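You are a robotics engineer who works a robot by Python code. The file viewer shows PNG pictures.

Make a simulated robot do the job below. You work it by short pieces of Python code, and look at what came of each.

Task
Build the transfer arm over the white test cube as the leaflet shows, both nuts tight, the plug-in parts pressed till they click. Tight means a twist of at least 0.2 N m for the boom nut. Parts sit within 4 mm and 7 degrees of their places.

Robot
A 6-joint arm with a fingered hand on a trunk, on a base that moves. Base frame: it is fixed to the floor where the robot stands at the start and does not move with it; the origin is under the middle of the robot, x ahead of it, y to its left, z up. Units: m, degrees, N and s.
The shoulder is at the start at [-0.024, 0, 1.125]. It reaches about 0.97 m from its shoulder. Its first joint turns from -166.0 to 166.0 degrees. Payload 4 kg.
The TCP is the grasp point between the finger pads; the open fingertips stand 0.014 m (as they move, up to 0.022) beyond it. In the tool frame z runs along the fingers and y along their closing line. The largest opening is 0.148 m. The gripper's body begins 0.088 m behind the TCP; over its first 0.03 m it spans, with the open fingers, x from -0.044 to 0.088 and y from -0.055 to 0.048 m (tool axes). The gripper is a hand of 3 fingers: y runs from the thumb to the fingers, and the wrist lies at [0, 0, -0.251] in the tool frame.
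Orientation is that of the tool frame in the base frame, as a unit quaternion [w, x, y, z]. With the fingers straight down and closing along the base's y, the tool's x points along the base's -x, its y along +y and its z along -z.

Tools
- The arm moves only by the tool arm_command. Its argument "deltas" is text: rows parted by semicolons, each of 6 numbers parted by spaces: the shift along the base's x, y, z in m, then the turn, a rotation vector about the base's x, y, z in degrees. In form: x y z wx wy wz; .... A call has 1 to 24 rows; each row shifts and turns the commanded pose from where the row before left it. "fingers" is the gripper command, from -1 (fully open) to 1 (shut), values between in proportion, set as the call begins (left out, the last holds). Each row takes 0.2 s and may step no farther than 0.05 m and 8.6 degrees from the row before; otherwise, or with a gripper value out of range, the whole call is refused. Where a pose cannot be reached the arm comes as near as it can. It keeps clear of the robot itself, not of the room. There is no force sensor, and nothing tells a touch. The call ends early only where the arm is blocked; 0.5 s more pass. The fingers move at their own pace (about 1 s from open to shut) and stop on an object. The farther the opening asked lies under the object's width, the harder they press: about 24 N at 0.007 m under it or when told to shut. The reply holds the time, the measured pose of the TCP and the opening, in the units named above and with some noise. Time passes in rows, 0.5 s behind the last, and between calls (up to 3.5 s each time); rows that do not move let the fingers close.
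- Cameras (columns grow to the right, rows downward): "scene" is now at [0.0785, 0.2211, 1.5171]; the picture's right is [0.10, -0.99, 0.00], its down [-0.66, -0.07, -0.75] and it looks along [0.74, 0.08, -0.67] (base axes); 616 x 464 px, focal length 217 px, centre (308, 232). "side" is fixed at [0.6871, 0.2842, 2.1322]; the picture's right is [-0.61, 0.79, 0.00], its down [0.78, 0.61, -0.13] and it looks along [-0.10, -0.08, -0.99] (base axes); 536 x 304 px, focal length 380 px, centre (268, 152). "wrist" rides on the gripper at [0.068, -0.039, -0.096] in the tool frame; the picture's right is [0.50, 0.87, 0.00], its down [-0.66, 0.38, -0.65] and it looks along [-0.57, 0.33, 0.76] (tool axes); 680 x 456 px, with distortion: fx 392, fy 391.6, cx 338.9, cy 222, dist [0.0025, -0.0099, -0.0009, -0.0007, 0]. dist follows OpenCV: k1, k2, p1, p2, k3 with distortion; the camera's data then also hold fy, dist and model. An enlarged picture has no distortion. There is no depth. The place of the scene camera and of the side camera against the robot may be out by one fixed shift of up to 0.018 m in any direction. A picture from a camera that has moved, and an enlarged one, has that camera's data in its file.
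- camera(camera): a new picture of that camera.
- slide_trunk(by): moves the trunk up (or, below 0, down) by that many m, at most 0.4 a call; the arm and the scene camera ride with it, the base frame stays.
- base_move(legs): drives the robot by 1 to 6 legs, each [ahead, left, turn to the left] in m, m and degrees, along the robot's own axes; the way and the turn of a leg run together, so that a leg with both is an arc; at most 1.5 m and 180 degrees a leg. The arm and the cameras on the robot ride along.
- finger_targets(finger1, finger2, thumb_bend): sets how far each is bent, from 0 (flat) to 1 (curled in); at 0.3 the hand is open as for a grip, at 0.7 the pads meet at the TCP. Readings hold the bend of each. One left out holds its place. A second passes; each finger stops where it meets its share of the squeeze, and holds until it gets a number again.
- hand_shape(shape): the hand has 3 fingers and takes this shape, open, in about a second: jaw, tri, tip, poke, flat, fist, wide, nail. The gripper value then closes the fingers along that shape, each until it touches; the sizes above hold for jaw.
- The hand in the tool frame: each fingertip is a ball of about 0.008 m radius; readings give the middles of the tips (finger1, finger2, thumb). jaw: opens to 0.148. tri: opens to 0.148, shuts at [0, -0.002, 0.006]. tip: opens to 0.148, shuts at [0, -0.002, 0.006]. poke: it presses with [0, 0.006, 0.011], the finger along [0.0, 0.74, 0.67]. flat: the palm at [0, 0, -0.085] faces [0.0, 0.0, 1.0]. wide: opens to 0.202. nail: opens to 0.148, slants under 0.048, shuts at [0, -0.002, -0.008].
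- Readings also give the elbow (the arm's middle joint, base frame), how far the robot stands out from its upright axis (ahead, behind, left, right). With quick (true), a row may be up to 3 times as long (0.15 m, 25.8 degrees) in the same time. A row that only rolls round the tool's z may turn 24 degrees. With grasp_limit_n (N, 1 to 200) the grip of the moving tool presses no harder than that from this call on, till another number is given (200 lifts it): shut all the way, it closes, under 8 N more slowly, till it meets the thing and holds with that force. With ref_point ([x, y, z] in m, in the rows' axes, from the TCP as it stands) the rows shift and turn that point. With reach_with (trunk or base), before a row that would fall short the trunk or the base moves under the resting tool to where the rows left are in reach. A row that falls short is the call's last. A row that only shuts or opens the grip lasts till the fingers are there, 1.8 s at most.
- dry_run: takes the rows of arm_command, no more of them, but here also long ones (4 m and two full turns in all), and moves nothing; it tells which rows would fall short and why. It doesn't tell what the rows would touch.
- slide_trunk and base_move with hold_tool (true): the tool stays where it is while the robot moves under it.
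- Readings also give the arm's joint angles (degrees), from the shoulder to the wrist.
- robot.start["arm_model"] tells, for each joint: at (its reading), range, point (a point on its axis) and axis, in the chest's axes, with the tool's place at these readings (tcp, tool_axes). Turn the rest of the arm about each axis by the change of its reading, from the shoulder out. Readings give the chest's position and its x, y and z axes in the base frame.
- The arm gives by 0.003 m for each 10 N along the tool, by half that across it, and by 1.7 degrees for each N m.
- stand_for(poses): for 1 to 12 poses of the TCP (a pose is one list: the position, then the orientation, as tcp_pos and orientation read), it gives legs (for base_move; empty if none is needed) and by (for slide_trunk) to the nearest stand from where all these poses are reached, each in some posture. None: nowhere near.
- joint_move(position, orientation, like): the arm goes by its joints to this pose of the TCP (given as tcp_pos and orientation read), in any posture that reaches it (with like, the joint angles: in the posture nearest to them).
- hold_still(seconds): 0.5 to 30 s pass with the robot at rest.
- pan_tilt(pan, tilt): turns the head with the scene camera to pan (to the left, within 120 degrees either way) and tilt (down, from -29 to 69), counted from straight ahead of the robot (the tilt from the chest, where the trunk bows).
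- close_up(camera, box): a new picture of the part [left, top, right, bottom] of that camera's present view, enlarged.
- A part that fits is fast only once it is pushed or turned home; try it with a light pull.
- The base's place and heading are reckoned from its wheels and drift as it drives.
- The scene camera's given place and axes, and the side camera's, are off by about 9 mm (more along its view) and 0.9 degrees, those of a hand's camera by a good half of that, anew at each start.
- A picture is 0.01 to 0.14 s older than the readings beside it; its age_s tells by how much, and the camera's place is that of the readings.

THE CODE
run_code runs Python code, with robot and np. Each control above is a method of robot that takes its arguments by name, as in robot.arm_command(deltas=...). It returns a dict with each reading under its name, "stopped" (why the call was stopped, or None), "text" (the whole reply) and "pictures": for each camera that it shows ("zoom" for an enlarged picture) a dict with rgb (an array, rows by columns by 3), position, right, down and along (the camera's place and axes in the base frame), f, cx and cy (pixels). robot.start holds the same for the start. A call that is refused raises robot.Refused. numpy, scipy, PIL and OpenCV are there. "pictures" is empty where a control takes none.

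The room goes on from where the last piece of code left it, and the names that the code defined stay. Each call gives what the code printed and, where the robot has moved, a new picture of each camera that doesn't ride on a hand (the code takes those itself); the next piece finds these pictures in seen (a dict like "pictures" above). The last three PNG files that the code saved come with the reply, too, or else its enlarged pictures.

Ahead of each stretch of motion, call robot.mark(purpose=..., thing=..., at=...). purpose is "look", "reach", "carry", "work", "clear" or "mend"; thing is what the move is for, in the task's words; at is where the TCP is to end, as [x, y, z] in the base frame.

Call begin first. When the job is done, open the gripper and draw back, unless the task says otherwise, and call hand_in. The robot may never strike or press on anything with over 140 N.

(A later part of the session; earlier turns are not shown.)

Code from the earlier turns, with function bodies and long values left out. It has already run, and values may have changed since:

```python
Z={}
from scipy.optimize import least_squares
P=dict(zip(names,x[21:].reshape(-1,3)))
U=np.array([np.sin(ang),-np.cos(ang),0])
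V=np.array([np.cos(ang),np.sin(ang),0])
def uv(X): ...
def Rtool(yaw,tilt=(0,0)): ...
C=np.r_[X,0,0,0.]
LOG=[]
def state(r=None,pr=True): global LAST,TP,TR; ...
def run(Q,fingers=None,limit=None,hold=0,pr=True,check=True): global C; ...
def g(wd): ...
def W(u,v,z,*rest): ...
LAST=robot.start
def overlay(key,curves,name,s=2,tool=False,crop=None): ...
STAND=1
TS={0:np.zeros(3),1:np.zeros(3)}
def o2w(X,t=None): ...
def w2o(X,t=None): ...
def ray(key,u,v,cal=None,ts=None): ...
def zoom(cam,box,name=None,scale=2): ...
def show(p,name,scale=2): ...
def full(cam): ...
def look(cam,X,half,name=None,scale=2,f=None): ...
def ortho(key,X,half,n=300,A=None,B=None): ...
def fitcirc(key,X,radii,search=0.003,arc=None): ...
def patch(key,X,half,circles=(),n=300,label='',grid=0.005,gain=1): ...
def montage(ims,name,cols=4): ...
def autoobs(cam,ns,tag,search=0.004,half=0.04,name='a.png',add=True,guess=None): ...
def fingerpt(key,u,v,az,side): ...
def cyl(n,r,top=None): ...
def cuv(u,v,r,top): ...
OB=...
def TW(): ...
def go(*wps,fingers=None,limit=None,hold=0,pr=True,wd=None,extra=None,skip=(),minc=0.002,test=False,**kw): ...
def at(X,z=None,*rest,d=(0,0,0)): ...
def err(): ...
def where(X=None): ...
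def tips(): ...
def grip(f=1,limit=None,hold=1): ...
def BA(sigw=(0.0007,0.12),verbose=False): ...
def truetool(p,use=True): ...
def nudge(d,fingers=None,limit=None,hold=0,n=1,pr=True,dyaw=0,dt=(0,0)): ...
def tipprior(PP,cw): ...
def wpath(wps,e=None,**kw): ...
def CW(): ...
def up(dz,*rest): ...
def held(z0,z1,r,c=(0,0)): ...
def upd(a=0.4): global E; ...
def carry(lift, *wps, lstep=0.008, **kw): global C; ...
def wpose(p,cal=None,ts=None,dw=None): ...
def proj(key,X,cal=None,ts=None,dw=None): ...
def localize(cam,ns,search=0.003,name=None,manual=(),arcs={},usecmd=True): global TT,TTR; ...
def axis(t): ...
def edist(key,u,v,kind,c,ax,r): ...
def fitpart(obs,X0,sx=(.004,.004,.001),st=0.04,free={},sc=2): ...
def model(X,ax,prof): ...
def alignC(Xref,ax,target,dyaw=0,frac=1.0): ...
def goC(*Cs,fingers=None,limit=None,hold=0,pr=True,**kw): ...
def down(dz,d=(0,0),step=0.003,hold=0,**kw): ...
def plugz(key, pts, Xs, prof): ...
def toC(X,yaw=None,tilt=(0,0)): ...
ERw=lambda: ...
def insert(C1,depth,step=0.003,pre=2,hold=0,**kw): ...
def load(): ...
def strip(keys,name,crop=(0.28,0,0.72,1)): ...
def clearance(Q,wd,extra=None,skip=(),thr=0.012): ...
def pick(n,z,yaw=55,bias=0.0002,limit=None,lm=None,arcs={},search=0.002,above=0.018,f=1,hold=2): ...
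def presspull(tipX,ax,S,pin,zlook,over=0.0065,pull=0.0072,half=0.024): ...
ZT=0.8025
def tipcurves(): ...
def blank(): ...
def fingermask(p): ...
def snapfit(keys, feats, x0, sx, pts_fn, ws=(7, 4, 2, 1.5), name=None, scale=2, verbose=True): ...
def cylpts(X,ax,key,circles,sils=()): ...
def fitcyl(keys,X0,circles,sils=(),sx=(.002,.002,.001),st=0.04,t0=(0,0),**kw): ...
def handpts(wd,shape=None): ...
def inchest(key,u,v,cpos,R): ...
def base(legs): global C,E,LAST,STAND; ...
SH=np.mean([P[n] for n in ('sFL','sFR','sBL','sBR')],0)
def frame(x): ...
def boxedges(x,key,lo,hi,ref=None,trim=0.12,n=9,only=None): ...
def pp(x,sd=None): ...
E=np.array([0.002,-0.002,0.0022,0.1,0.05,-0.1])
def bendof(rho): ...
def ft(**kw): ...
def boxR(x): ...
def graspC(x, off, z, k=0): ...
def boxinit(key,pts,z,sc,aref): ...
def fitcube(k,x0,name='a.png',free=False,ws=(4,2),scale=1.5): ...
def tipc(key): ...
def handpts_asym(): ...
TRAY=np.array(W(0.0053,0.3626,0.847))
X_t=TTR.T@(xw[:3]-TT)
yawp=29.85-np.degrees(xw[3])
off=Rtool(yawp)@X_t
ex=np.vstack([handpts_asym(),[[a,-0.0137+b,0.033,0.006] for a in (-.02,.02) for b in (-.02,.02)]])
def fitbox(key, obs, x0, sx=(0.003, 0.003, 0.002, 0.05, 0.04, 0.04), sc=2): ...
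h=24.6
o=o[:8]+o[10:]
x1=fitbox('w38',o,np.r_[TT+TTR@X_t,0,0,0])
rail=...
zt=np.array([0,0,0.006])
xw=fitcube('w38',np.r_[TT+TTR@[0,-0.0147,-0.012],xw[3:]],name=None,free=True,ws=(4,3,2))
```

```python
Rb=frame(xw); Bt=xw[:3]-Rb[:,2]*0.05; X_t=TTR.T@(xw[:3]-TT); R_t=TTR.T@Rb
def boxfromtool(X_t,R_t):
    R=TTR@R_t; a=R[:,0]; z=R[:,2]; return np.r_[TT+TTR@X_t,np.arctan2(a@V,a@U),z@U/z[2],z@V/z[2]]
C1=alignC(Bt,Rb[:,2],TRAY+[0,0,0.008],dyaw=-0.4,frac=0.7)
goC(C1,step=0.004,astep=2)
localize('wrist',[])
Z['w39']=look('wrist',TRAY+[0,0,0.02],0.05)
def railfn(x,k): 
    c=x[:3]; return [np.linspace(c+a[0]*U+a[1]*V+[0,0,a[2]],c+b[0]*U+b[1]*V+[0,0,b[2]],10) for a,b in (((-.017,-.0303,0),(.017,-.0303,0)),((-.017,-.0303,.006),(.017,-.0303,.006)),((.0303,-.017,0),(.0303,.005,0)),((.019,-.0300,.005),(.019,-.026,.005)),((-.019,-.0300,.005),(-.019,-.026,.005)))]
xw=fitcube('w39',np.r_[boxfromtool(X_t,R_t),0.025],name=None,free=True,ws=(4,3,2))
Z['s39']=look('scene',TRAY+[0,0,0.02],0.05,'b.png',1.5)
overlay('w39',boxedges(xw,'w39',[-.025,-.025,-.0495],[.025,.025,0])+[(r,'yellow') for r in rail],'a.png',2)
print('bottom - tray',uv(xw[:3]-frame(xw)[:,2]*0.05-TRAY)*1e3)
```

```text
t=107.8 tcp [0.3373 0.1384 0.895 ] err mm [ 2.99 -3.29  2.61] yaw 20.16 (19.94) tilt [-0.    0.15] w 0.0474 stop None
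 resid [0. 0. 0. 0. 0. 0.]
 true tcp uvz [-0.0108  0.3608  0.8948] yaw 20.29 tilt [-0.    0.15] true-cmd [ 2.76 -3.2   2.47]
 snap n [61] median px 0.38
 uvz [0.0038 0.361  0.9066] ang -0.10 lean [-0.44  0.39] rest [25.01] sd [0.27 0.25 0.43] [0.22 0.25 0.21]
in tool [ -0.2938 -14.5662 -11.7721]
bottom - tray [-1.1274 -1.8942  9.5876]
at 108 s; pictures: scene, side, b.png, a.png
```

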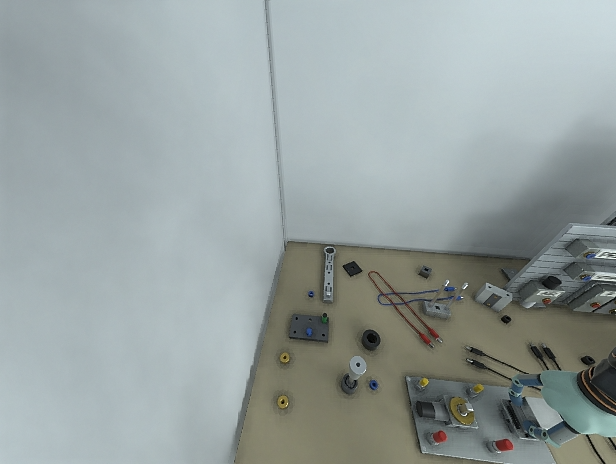

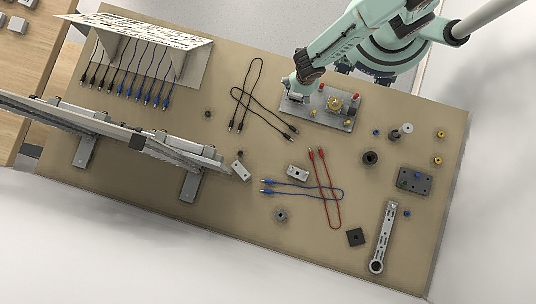

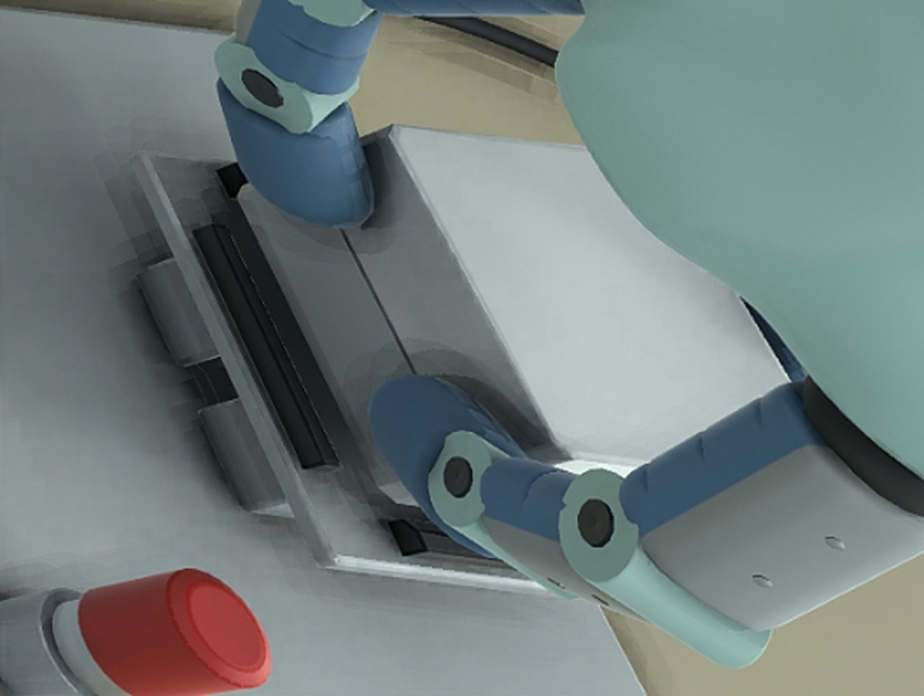

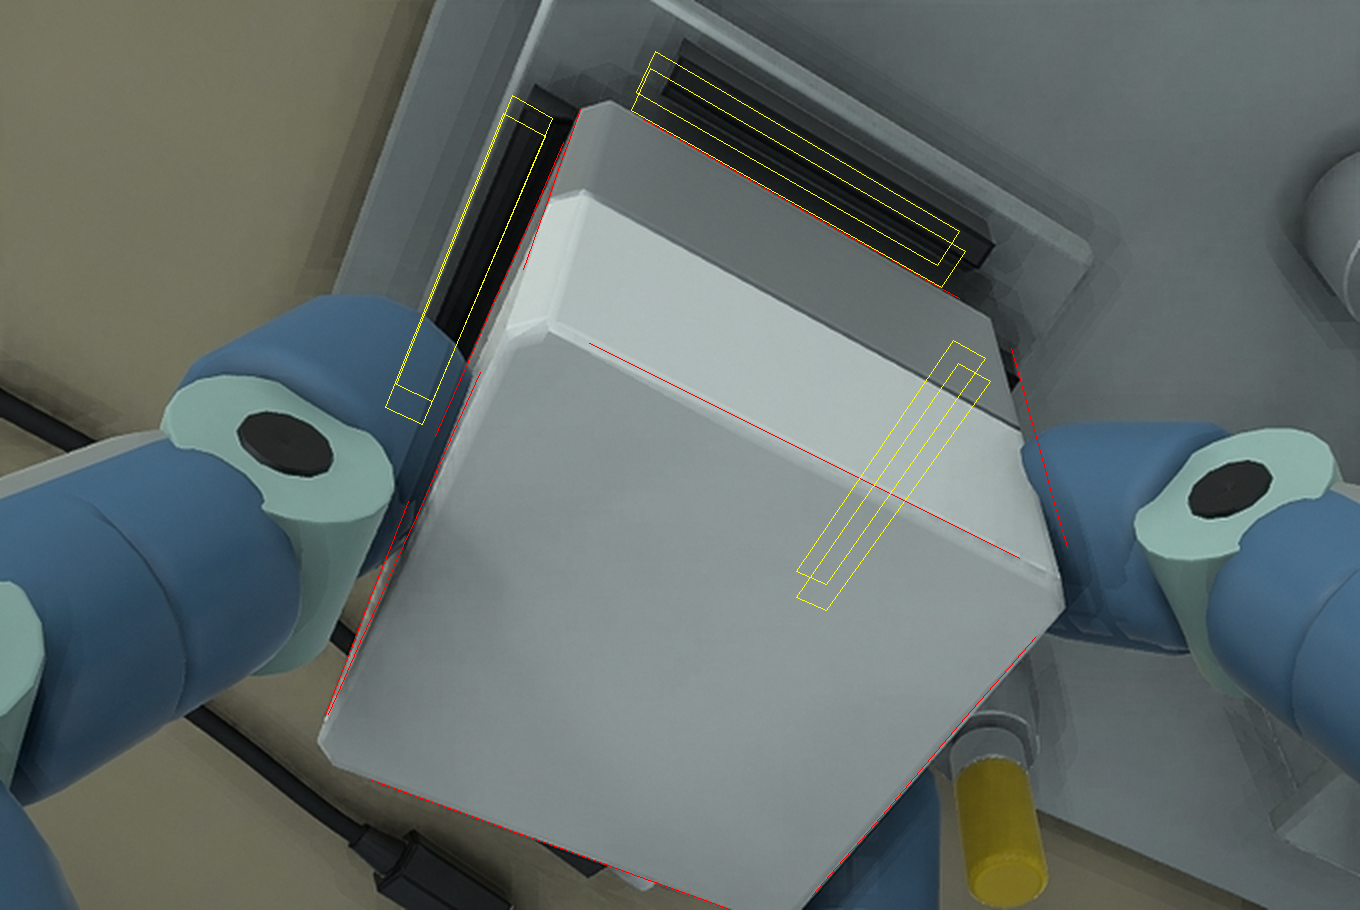

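```python
Xf=w2o(TT)
localize('wrist',[],manual=[('w39','yelBR',1009/2,882/2),('w39',TRAY+0.019*U-0.0303*V,683/2,39/2),('w39',TRAY-0.019*U-0.0303*V+zt,995/2,245/2),('w39',TRAY-0.0303*U-0.019*V+zt,1020/2,379/2),('w39',TRAY+0.0303*U-0.019*V,535/2,84/2)])
PAIRS=[(Xf,TT.copy(),2.0),(w2o(np.array(W(-0.5443,0.7007,0.88))),np.array(W(-0.5443+0.0022,0.7007+0.0005,0.88)),1.0),(w2o(np.array(W(-0.25,0.6,0.9))),np.array(W(-0.25,0.6,0.9)),0.7)]
xw=fitcube('w39',np.r_[boxfromtool(X_t,R_t),0.025],name=None,free=True,ws=(4,3,2))
print('bottom - tray',uv(xw[:3]-frame(xw)[:,2]*0.05-TRAY)*1e3)
localize('scene',['blueA','blk2','blk1'],search=0.003)
overlay('s39',boxedges(xw,'s39',[-.025,-.025,-.0495],[.025,.025,0])+[(r,'yellow') for r in rail],'a.png',1.5)
```

```text
resid [-4.5  0.6  1.4 -1.3 -0.4 -0.8  0.5  1.6 -0.2  1.  -1.1 -1.1 -1.7 -2.9  1.8  0.6]
 true tcp uvz [-0.0089  0.3631  0.8946] yaw 20.33 tilt [0.05 0.  ] true-cmd [ 5.58 -4.17  2.22]
 snap n [61] median px 0.38
 uvz [0.0057 0.3633 0.9063] ang -0.07 lean [-0.45  0.23] rest [25.01] sd [0.27 0.25 0.43] [0.22 0.25 0.21]
in tool [ -0.2938 -14.5662 -11.7721]
bottom - tray [0.7715 0.5154 9.3406]
  blueA [-0.02 -0.  ] r [4.34 8.92]
  blk2 [ 0.02 -0.05] r [ 4.2 10. ]
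  blk1 [0.11 0.03] r [4.16 9.96]
 resid [ 0.  -0.1  0.1 -0.1 -0.  -0.   0.1 -0.1  0.1 -0.1 -0.2  0.2]
at 108 s; pictures: a.png
```

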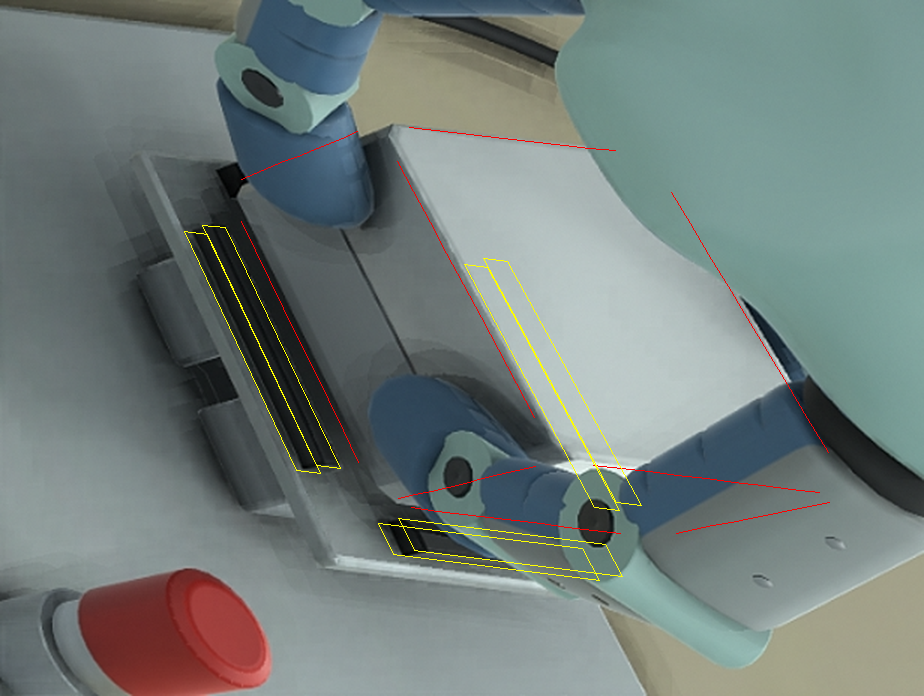

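```python
down(0.0095,(-0.001,-0.0005),step=0.0025); load()
Z['s40']=look('scene',TRAY+[0,0,0.02],0.05,'b.png',1.2)
Z['w40']=look('wrist',TRAY+[0,0,0.02],0.05,'a.png',1.5)
```

```text
t=108.8 tcp [0.3365 0.1389 0.8862] err mm [ 3.02 -3.61  3.33] yaw 20.13 (19.94) tilt [-0.02 -0.02] w 0.0474 stop None
z give mm 0.5 (~2 N)
at 109 s; pictures: scene, side, b.png, a.png
```

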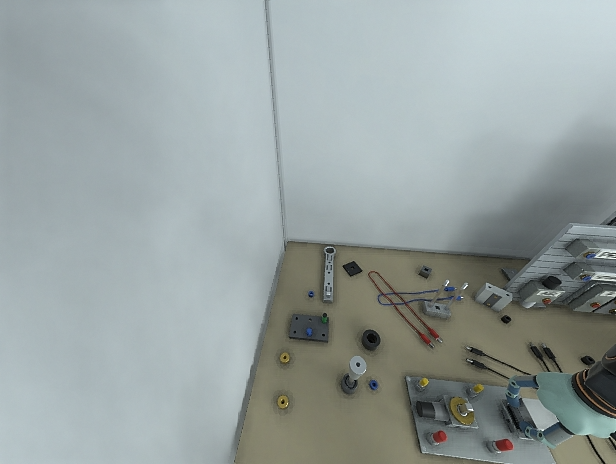

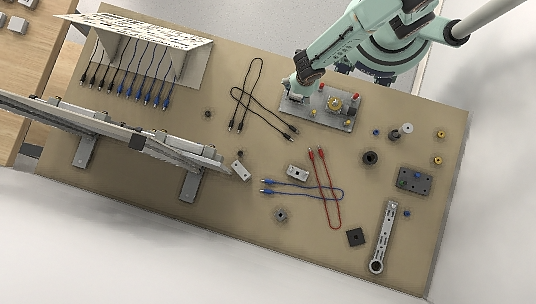

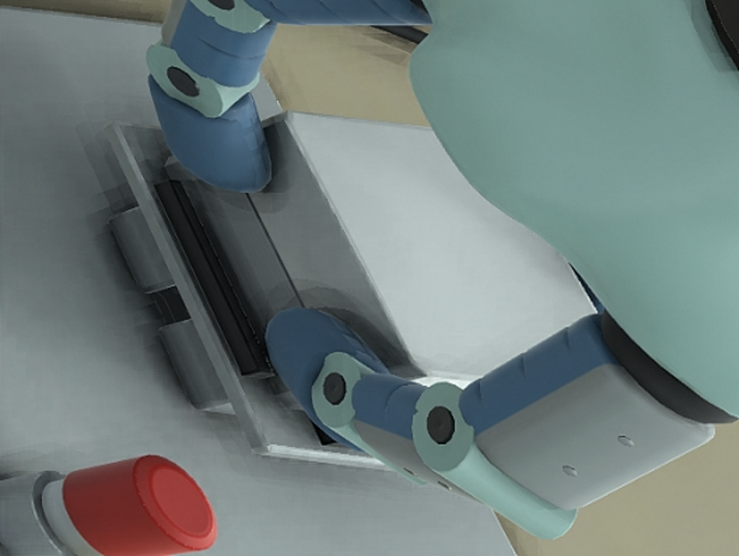

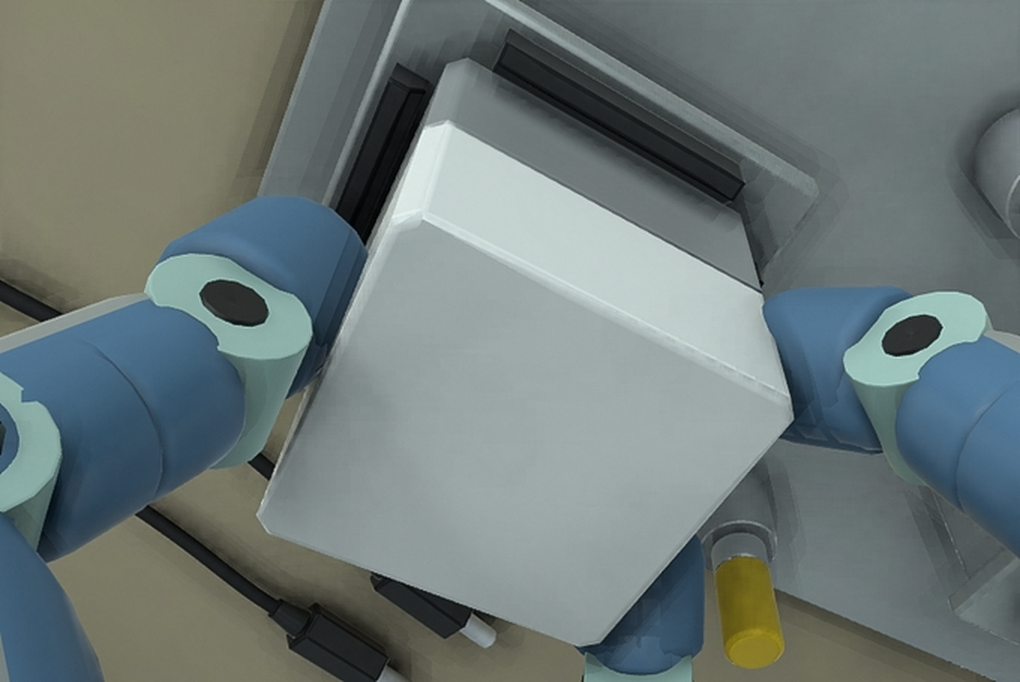

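```python
def refitTS():
    def res(t): return np.concatenate([(o2w(a,t)-b)[:2]*w_/0.0007 for a,b,w_ in PAIRS]+[[(t[2]-0.004)/0.003]])
    s=least_squares(res,TS[STAND],x_scale=1e-3); print('TS',TS[STAND]*1e3,'->',s.x*1e3,np.round(s.fun,1)); TS[STAND]=s.x
robot.mark(purpose='clear',thing='white test cube',at=at(TRAY,0.94))
run(np.array([C,C,C]),fingers=g(0.098)); tips()
refitTS()
OB['cubeT']=[((TRAY+a*U+b*V)[:2],0.006,0.898) for a in np.linspace(-.019,.019,5) for b in np.linspace(-.019,.019,5)]
x0=np.r_[at(P['plate'],0.8107),np.radians(32.4),0,0,0.0264,0.0063]
def plateedges(x,k,ref,only=None,t=0.008):
    R=frame(x); L=boxedges(x,k,[-x[6],-x[6],-t],[x[6],x[6],0],ref=ref,only=only,trim=0.08); L=[l for l in L if np.linalg.norm(l[0]-l[-1])>0.02]
    return L+[x[:3]+np.linspace(np.array(a)*x[7],np.array(b)*x[7],5)@R.T for a,b in (((-.7,1,0),(.7,1,0)),((-.7,-1,0),(.7,-1,0)),((1,-.7,0),(1,.7,0)),((-1,-.7,0),(-1,.7,0)))]
xp,sd=snapfit(['s35p','d35p'],None,x0,[.001,.001,.0005,.02,1e-4,1e-4,.0005,.0003],lambda x,k:plateedges(x,k,x0),ws=(4,3,2)); pp(xp,sd)
G=graspC(xp,0.003,0.808,k=-1); print(uv(np.array(G[:3])),G[3])
robot.mark(purpose='reach',thing='black plate',at=G[:3])
go(up(0.06),W(-0.2,0.5,0.95,-5),W(-0.3,0.68,0.92,-30),at(G,0.885,G[3]),blend=[0.025,0.08,0.05],skip=['cubeT'],wd=0.1)
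r=robot.hand_shape(shape='nail'); state(r)
go(at(G,0.838,G[3]),fingers=g(0.064),step=0.012,hold=1); upd(); tips()
localize('wrist',[])
Z['w41']=look('wrist',xp[:3],0.045)
xw,sd=snapfit(['w41'],None,xp,[.003,.003,.0003,.02,1e-4,1e-4,.0002,.0002],lambda x,k:plateedges(x,k,xp,only='top'),ws=(16,10,5,3,2),name='a.png',scale=1.5); pp(xw,sd)
```

```text
t=110.1 tcp [0.3367 0.1393 0.887 ] err mm [ 3.2  -3.17  4.11] yaw 20.11 (19.94) tilt [ 0.49 -0.05] w 0.1 stop None
tips r [57.7 57.8 57.9] z [5.9 5.8 5.9] centre [-0.09 -0.11] R-8 49.79 bend [0.43, 0.43, 0.42]
TS [-3.829  -0.3969  2.357 ] -> [-1.4965 -1.6547  4.9854] [-0.5 -0.5 -0.3  1.5  1.8 -0.8  0.3]
 snap n [74, 74] median px 0.21
 uvz [-0.3352  0.7769  0.8111] ang 32.33 lean [0. 0.] rest [26.65  6.43] sd [0.1  0.09 0.17] [0.26 0.01 0.01]
[-0.3368  0.7795  0.808 ] -36.87494586595308
16 rows; near: {}
t=113.7 tcp [0.613  0.5906 0.8852] err mm [ 2.95 -4.16  2.55] yaw -37.42 (-37.36) tilt [-0.4   0.04] w 0.1001 stop None
t=114.6 tcp [0.6142 0.5921 0.885 ] err mm [ 4.19 -2.7   2.29] yaw -37.30 (-37.36) tilt [-0.28 -0.15] w 0.1424 stop None
6 rows; near: {}
t=116.5 tcp [0.6118 0.5926 0.8369] err mm [ 1.74 -2.18  1.27] yaw -37.28 (-37.36) tilt [-0.29 -0.06] w 0.0658 stop None
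E [ 2.29 -2.76  1.8 ] [ 0.15  0.06 -0.08] last [ 2.37 -2.19  1.  ]
tips r [33.7 34.4 39.1] z [-0.3  0.6  3.5] centre [-0.4  -3.28] R-8 27.83 bend [0.58, 0.58, 0.5]
 resid [0. 0. 0. 0. 0. 0.]
 true tcp uvz [-0.3374  0.7798  0.837 ] yaw -36.99 tilt [-0.29 -0.06] true-cmd [ 2.33 -2.44  1.34]
 snap n [50] median px 0.26
 uvz [-0.3365  0.7763  0.8111] ang 32.24 lean [-0.  0.] rest [26.66  6.07] sd [0.19 0.09 0.29] [0.27 0.01 0.01]
at 116 s; pictures: scene, side, a.png
```

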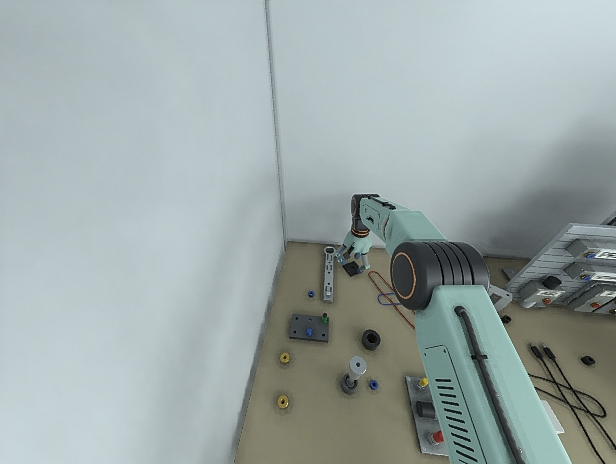

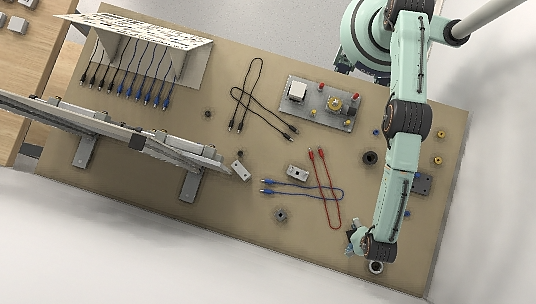

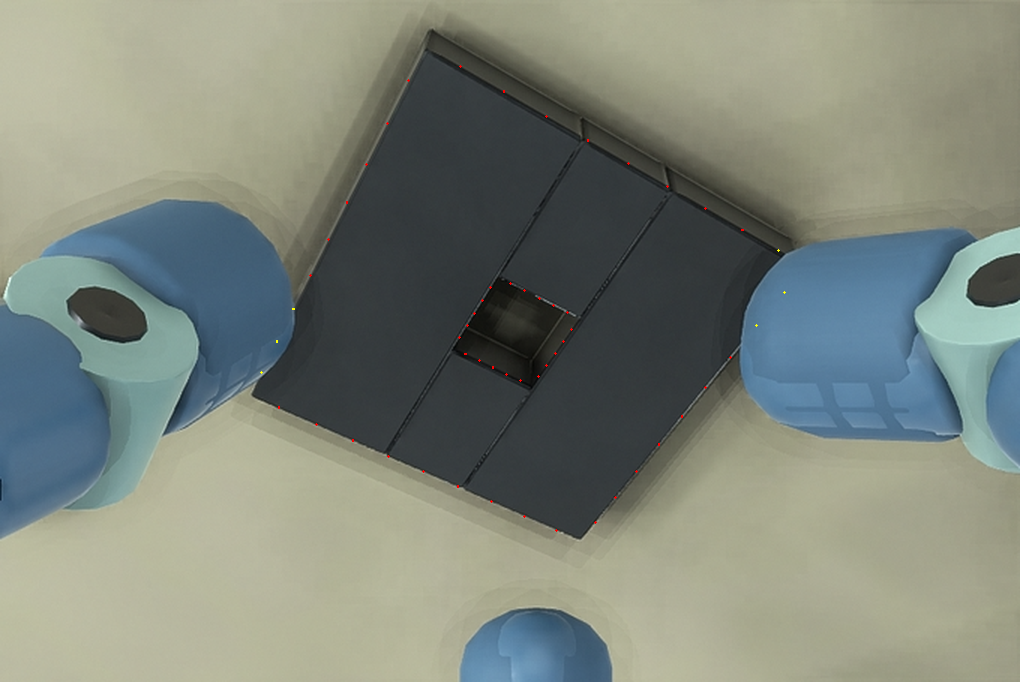

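```python
r=robot.hold_still(seconds=1.0); state(r); tips(); print(r['fingertips'])
Z['w42']=full('wrist'); show('w42','a.png',1.5)
for l in LOG[-60:]:
    if l[9]=='nail': print(l[0],l[5],l[6],np.round(np.linalg.norm(np.array(l[7])[:,:2],axis=1)*1e3,1),np.array(l[7])[:,2]*1e3)
```

```text
t=117.5 tcp [0.6118 0.5926 0.8369] err mm [ 1.74 -2.18  1.27] yaw -37.28 (-37.36) tilt [-0.29 -0.06] w 0.0631 stop None
tips r [39.1 40.  39.9] z [0.5 1.3 1.4] centre [-0.51 -0.23] R-8 31.68 bend [0.54, 0.54, 0.47]
[[0.0338, 0.0197, 0.0005], [-0.0344, 0.0204, 0.0013], [-0.0009, -0.0399, 0.0014]]
75.0 0.1389 [0.31, 0.31, 0.32] [80.8 81.1 81.3] [6.2 6.4 5.9]
77.5 0.0475 [0.63, 0.63, 0.5] [29.1 29.  31.7] [-9.1 -8.4 -7.5]
78.6 0.054 [0.57, 0.57, 0.47] [35.8 35.8 35.9] [-4.4 -4.  -3. ]
80.0 0.054 [0.57, 0.57, 0.47] [35.8 35.8 35.9] [-4.4 -4.  -3. ]
81.4 0.0506 [0.59, 0.59, 0.44] [34.3 33.8 34. ] [-6.5 -6.  -5.6]
82.8 0.0441 [0.65, 0.64, 0.5] [25.5 26.1 29.5] [-8.8 -9.2 -8.3]
83.6 0.0435 [0.66, 0.65, 0.5] [25.5 26.1 30.4] [-8.8 -9.2 -9.1]
84.6 0.0435 [0.66, 0.65, 0.5] [25.5 26.1 30.4] [-8.8 -9.2 -9.1]
87.6 0.0434 [0.66, 0.65, 0.5] [25.3 25.2 30.3] [-9.2 -8.4 -7.6]
89.2 0.0434 [0.66, 0.65, 0.5] [25.3 25.2 30.3] [-9.2 -8.4 -7.6]
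90.1 0.0519 [0.59, 0.58, 0.42] [35.5 34.1 34.1] [-4.6 -3.9 -3.9]
92.0 0.056 [0.57, 0.57, 0.46] [36.6 36.3 35.8] [-3.2 -3.4 -3. ]
93.5 0.056 [0.57, 0.57, 0.46] [36.6 36.3 35.8] [-3.2 -3.4 -3. ]
114.6 0.1424 [0.3, 0.3, 0.32] [81.4 81.5 80.4] [5.6 6.1 7.1]
116.5 0.0658 [0.58, 0.58, 0.5] [33.7 34.4 39.1] [-0.3  0.6  3.5]
117.5 0.0631 [0.54, 0.54, 0.47] [39.1 40.  39.9] [0.5 1.3 1.4]
at 117 s; pictures: scene, side, a.png
```

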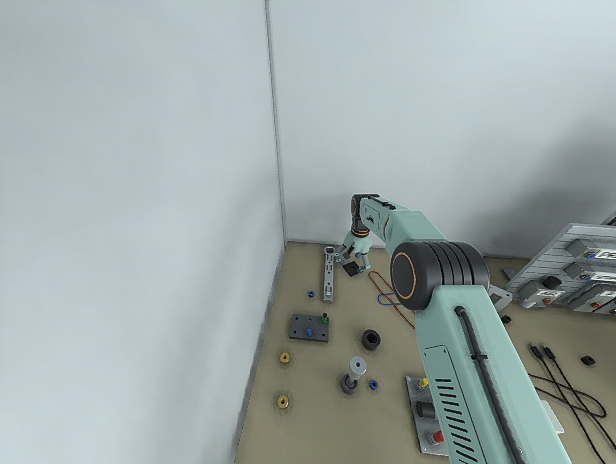

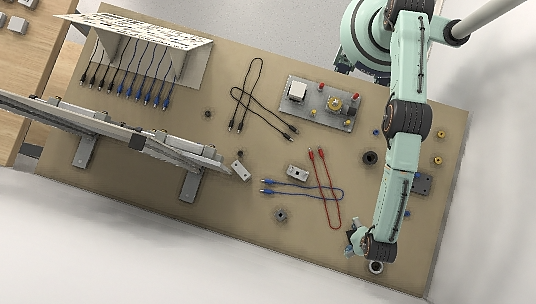

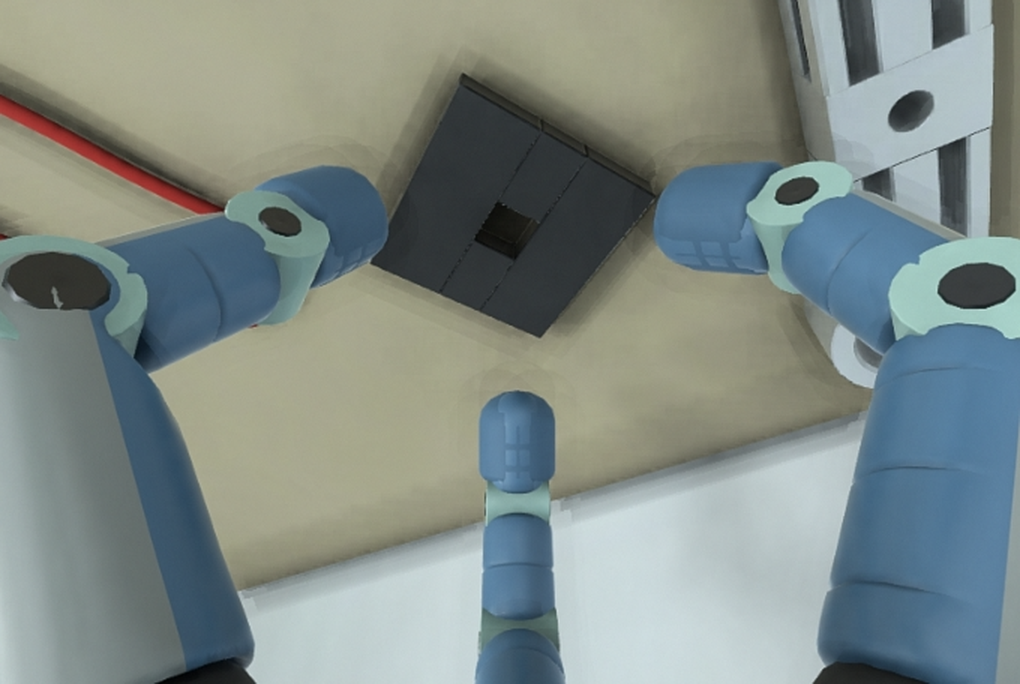

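```python
localize('wrist',['h3'],search=0.003)
Z['w41']=look('wrist',xp[:3],0.045)
xw,sd=snapfit(['w41'],None,xp,[.003,.003,.0003,.02,1e-4,1e-4,.0002,.0002],lambda x,k:plateedges(x,k,xp,only='top'),ws=(16,10,5,3,2)); pp(xw,sd)
G=graspC(xw,0.002,0.8100,k=-1); C1=toC(G,G[3]); print(C1-C)
goC(C1+[0,0,0.014,0,0,0],C1,step=0.008,blend=0.004); load(); tips()
localize('wrist',['h3'],search=0.003,usecmd=False)
Z['w43']=look('wrist',xp[:3],0.045)
xw,sd=snapfit(['w43'],None,xw,[.003,.003,.0003,.02,1e-4,1e-4,.0002,.0002],lambda x,k:plateedges(x,k,xp,only='top'),ws=(10,5,3,2),name='a.png',scale=1.5); pp(xw,sd); print(TTR.T@(xw[:3]-TT)*1e3)
```

```text
h3 [-0.67 -1.07] r [4.14]
 resid [-0.1  0.7  0.3 -0.3 -0.1  0.1 -0.   0.2]
 true tcp uvz [-0.3371  0.7802  0.8372] yaw -37.01 tilt [-0.29 -0.09] true-cmd [ 2.81 -2.59  1.51]
 snap n [54] median px 0.30
 uvz [-0.3361  0.7768  0.8111] ang 32.30 lean [-0.  0.] rest [26.66  6.08] sd [0.19 0.09 0.29] [0.27 0.01 0.01]
[-0.0016 -0.0005 -0.0272  0.114   0.2918  0.0903]
t=118.8 tcp [0.61   0.5917 0.8108] err mm [ 1.63 -2.56  2.26] yaw -37.26 (-37.24) tilt [0.12 0.09] w 0.0629 stop None
z give mm 0.5 (~2 N)
tips r [40.4 40.  39.9] z [1.1 1.5 1.4] centre [0.23 0.2 ] R-8 32.12 bend [0.54, 0.54, 0.47]
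  h3 [-0.63 -0.79] r [4.14]
 resid [-0.1  0.7  0.3 -0.2 -0.1  0.1 -0.   0.2]
 true tcp uvz [-0.3369  0.778   0.8109] yaw -36.99 tilt [0.11 0.07] true-cmd [ 2.42 -3.04  2.45]
 snap n [53] median px 0.34
 uvz [-0.3366  0.7764  0.8111] ang 33.32 lean [-0.  0.] rest [26.72  6.19] sd [0.26 0.1  0.31] [0.34 0.01 0.01]
[ 0.5677 -1.5034 -0.1912]
at 119 s; pictures: scene, side, a.png
```

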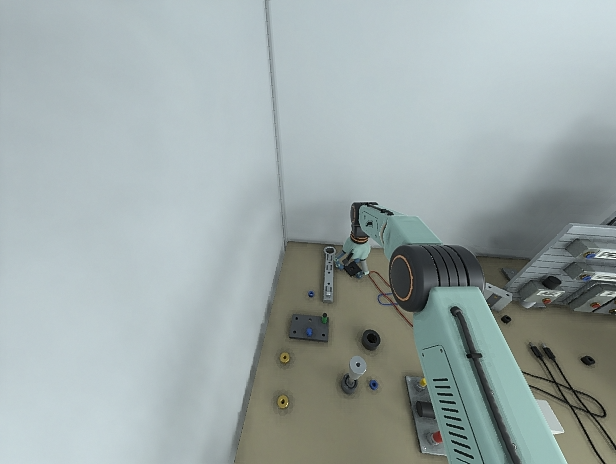

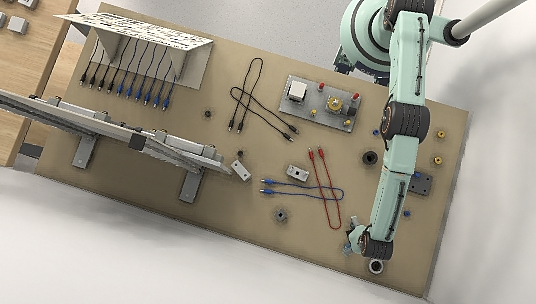

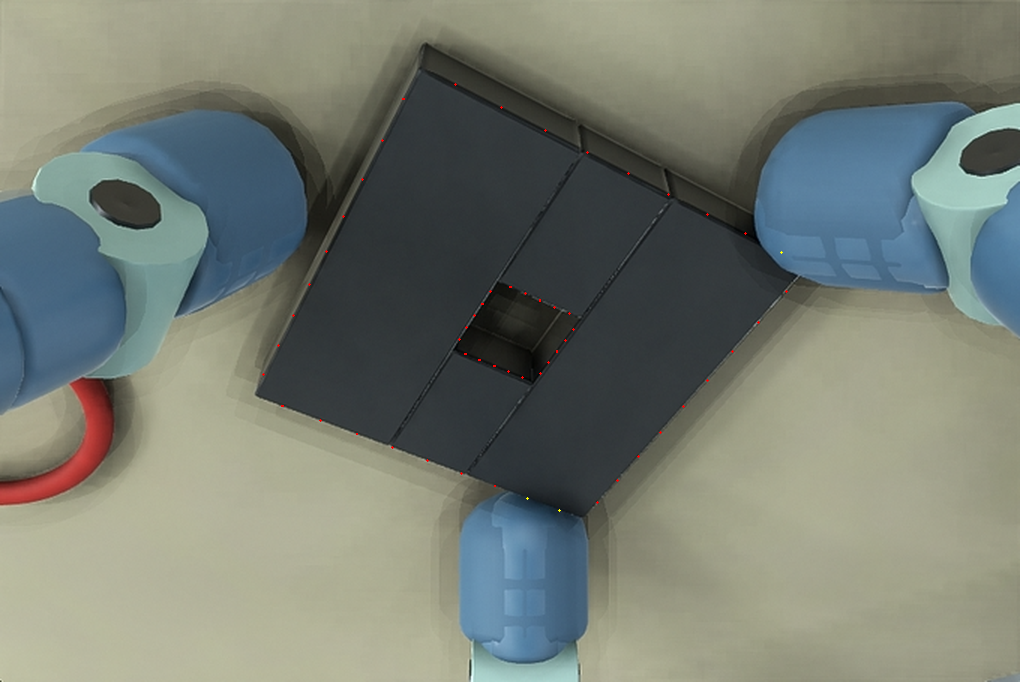

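```python
dz=lambda z: C+[0,0,-z,0,0,0]
run(np.array([C,dz(.001),dz(.002),dz(.003),dz(.004),dz(.0045),dz(.0045),dz(.0045)]),fingers=g(0.046),limit=6); load(); tips()
localize('wrist',['h3'],search=0.003,usecmd=False)
Z['w44']=look('wrist',xp[:3],0.045)
def fitplate(k,x0,name='a.png',ws=(10,5,3,2),scale=1.5):
    x,sd=snapfit([k],None,x0,[.003,.003,.002,.03,.03,.03,.00005,.0002],lambda x,k:plateedges(x,k,x0),ws=ws,name=name,scale=scale); pp(x,sd); print(' in tool',TTR.T@(x[:3]-TT)*1e3); return x
xw[6]=0.02666
xw=fitplate('w44',xw)
```

```text
t=120.3 tcp [0.6117 0.5918 0.8096] err mm [ 3.33 -2.48  5.65] yaw -37.18 (-37.24) tilt [0.11 0.1 ] w 0.0583 stop None
z give mm 3.6 (~12 N)
tips r [36.8 36.3 33.6] z [-1.2 -1.9 -3.4] centre [0.27 2.06] R-8 27.66 bend [0.56, 0.56, 0.47]
  h3 [-0.09  0.14] r [4.14]
 resid [ 0.   0.5  0.1 -0.1 -0.   0.1  0.   0.1]
 true tcp uvz [-0.337   0.7789  0.8096] yaw -36.91 tilt [0.11 0.08] true-cmd [ 3.23 -2.59  5.61]
 snap n [58] median px 0.38
 uvz [-0.3358  0.7764  0.8098] ang 33.07 lean [-0.08 -0.96] rest [26.66  6.17] sd [0.39 0.12 0.59] [0.38 0.48 0.96]
 in tool [ 0.2771 -2.7611 -0.2439]
at 120 s; pictures: scene, side, a.png
```

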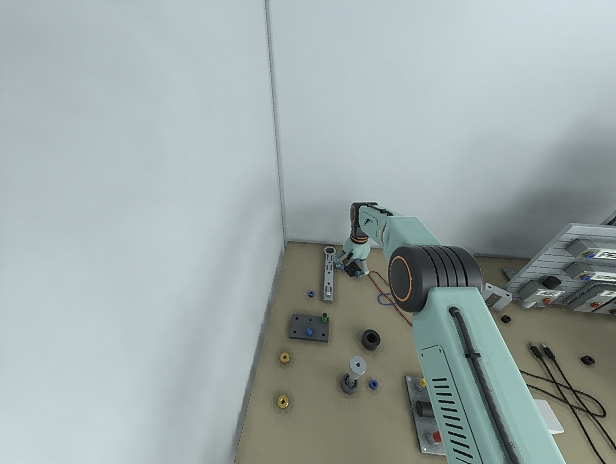

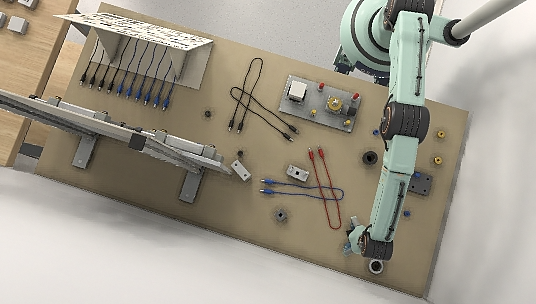

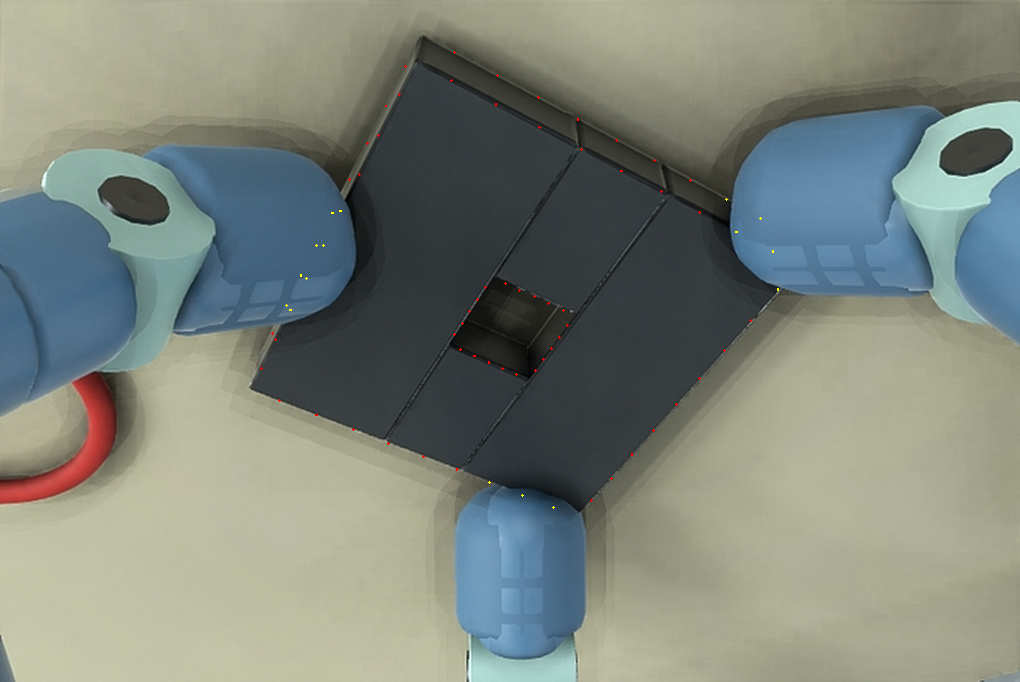

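```python
robot.mark(purpose='carry',thing='black plate',at=at(SH,0.868))
X_t=TTR.T@(xw[:3]-TT); R_t=TTR.T@frame(xw)
down(-0.015,step=0.0075); tips()
localize('wrist',['h3'],search=0.003)
Z['w45']=look('wrist',TT,0.045)
xw=fitplate('w45',np.r_[boxfromtool(X_t,R_t),xw[6:]])
```

```text
t=121.2 tcp [0.6104 0.5917 0.822 ] err mm [ 1.99 -2.57  3.03] yaw -37.34 (-37.24) tilt [0.17 0.11] w 0.0571 stop None
tips r [34.1 34.8 31.7] z [-2.1 -1.8 -2.8] centre [-0.36  1.95] R-8 25.66 bend [0.57, 0.57, 0.49]
  h3 [-0.97  0.2 ] r [4.1]
 resid [-0.4  0.8  0.6 -0.3 -0.3  0.1 -0.1  0.2]
 true tcp uvz [-0.3369  0.7781  0.8214] yaw -37.08 tilt [0.16 0.08] true-cmd [ 2.52 -2.98  2.41]
 snap n [38] median px 0.38
 uvz [-0.3368  0.7725  0.824 ] ang 33.50 lean [ 2.46 -4.26] rest [26.66  5.08] sd [0.29 0.18 0.53] [0.47 0.74 1.21]
 in tool [ 2.9191 -4.8053 -2.6273]
at 121 s; pictures: scene, side, a.png
```

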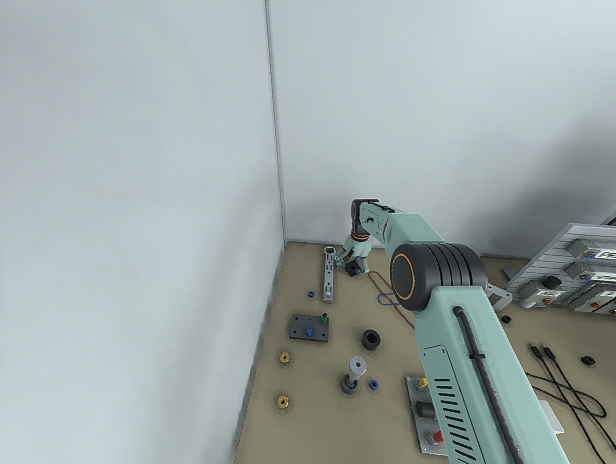

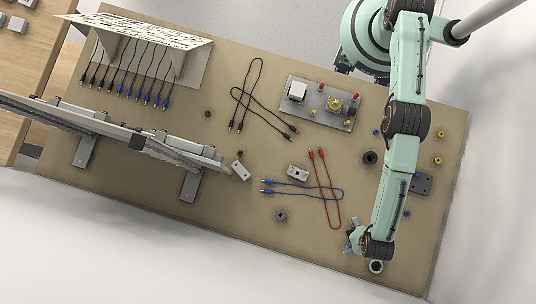

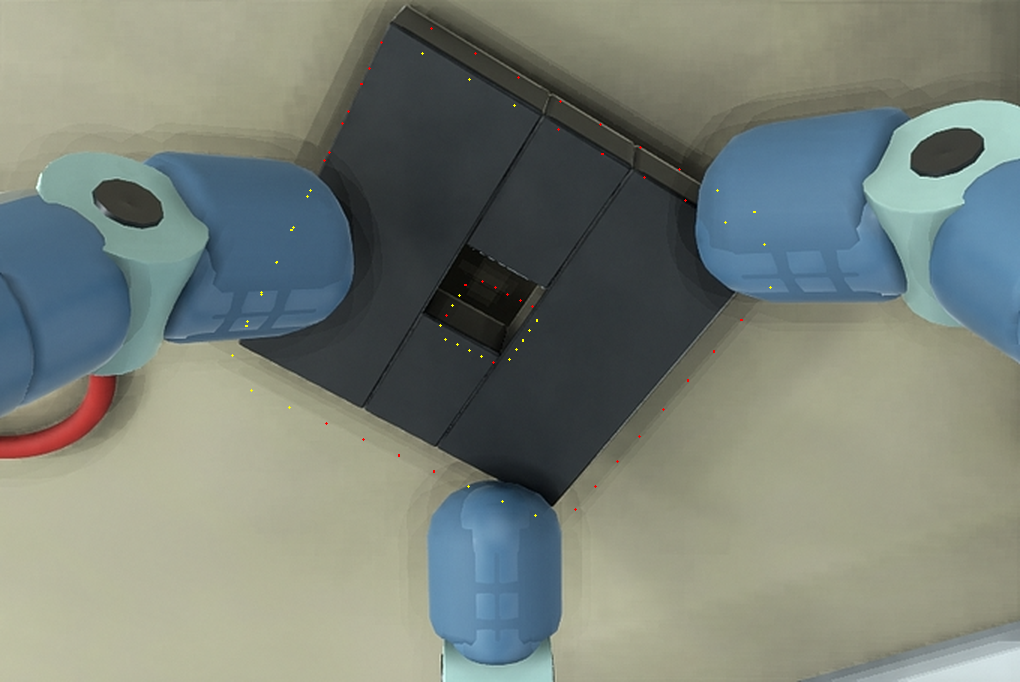

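```python
h=26.5; q=6.3
o=[(389,21,(-h,-h,0),None),(240,341,(h,-h,0),None),(552,507,(h,h,0),None),(466,244,(-q,-q,0),None),(544,288,(-q,q,0),None),(501,355,(q,q,0),None),(424,312,(q,-q,0),None),(407,4,(-h,-h,-8),None),(735,296,(0,h,0),(1,h,0)),(690,201,(-h,0,0),(-h,1,0))]
x1=fitbox('w45',o,boxfromtool(X_t,R_t),sx=(.005,.005,.005,.1,.15,.15),sc=1.5)
xw=fitplate('w45',np.r_[x1,0.02666,0.0062],ws=(3,2))
R=frame(xw); print([round(float((xw[:3]+R@[a,b,-0.008])[2]-ZT)*1e3,1) for a in (-.0266,.0266) for b in (-.0266,.0266)])
```

```text
uvz [-0.3352  0.774   0.8162] ang 33.80 lean [ 6.69 -8.72] rest [] sd [0.24 0.08 0.36] [0.2  0.46 0.51]
 resid [-0.3 -0.2 -1.1  0.2  0.8 -0.9  0.6  0.3  0.2  0.5  0.4 -0.  -1.3 -1.1  2.2  1.3  0.5  0.1 -1.3 -0.6 -0.1 -0.8  0.8  1.1] in tool [ 0.73 -4.35  5.2 ]
 snap n [53] median px 0.34
 uvz [-0.335   0.7745  0.8154] ang 33.72 lean [ 5.43 -9.16] rest [26.66  6.19] sd [0.31 0.11 0.48] [0.38 0.59 0.93]
 in tool [ 0.2161 -4.0408  5.9628]
[-0.0, 9.7, 0.5, 10.2]
at 121 s; pictures: a.png
```

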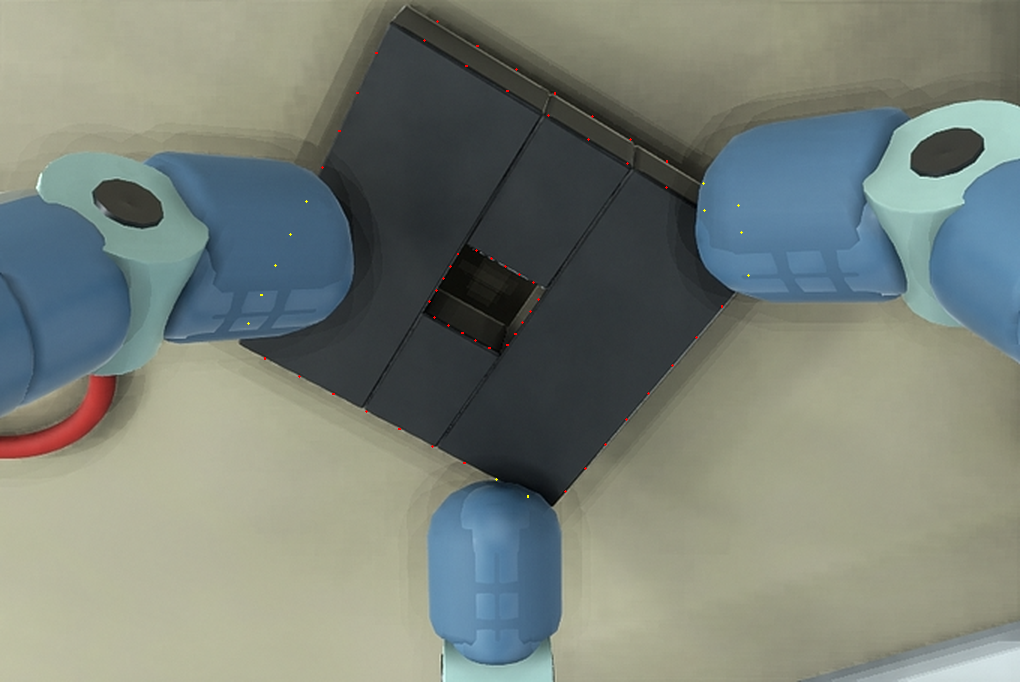

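```python
robot.mark(purpose='mend',thing='black plate',at=at(xp[:3],0.81))
down(0.0055,step=0.003)
run(np.array([C,C,dz(-.001),dz(-.003),dz(-.004),dz(-.004),dz(-.004)]),fingers=g(0.065)); tips()
localize('wrist',['h3'],search=0.003)
Z['w46']=look('wrist',xp[:3],0.048)
x0=xw.copy(); x0[2]=0.8111; x0[4:6]=0; x0[:2]=(xw[:3]-0.0008*frame(xw)[:,1])[:2]
xw,sd=snapfit(['w46'],None,x0,[.003,.003,.0003,.02,1e-4,1e-4,.0002,.0002],lambda x,k:plateedges(x,k,x0,only='top'),ws=(14,8,5,3,2),name='a.png',scale=1.5); pp(xw,sd); print(TTR.T@(xw[:3]-TT)*1e3)
```

```text
t=122.0 tcp [0.6104 0.591  0.817 ] err mm [ 1.99 -3.26  3.53] yaw -37.29 (-37.24) tilt [0.14 0.11] w 0.057 stop None
t=123.9 tcp [0.6102 0.591  0.8204] err mm [ 1.82 -3.3   2.94] yaw -37.37 (-37.24) tilt [0.13 0.03] w 0.0642 stop None
tips r [40.2 40.2 41.5] z [2. 3. 2.] centre [-0.03 -0.85] R-8 32.65 bend [0.53, 0.53, 0.47]
  h3 [-0.04 -0.34] r [4.1]
 resid [ 0.1  0.4  0.  -0.1  0.   0.1  0.   0.1]
 true tcp uvz [-0.3371  0.7781  0.8199] yaw -37.09 tilt [0.14 0.02] true-cmd [ 2.43 -2.8   2.38]
 snap n [54] median px 0.33
 uvz [-0.3362  0.775   0.8111] ang 33.37 lean [-0. -0.] rest [26.72  6.13] sd [0.24 0.1  0.3 ] [0.3  0.01 0.01]
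[ 0.8593 -3.1097  8.7534]
at 124 s; pictures: scene, side, a.png
```

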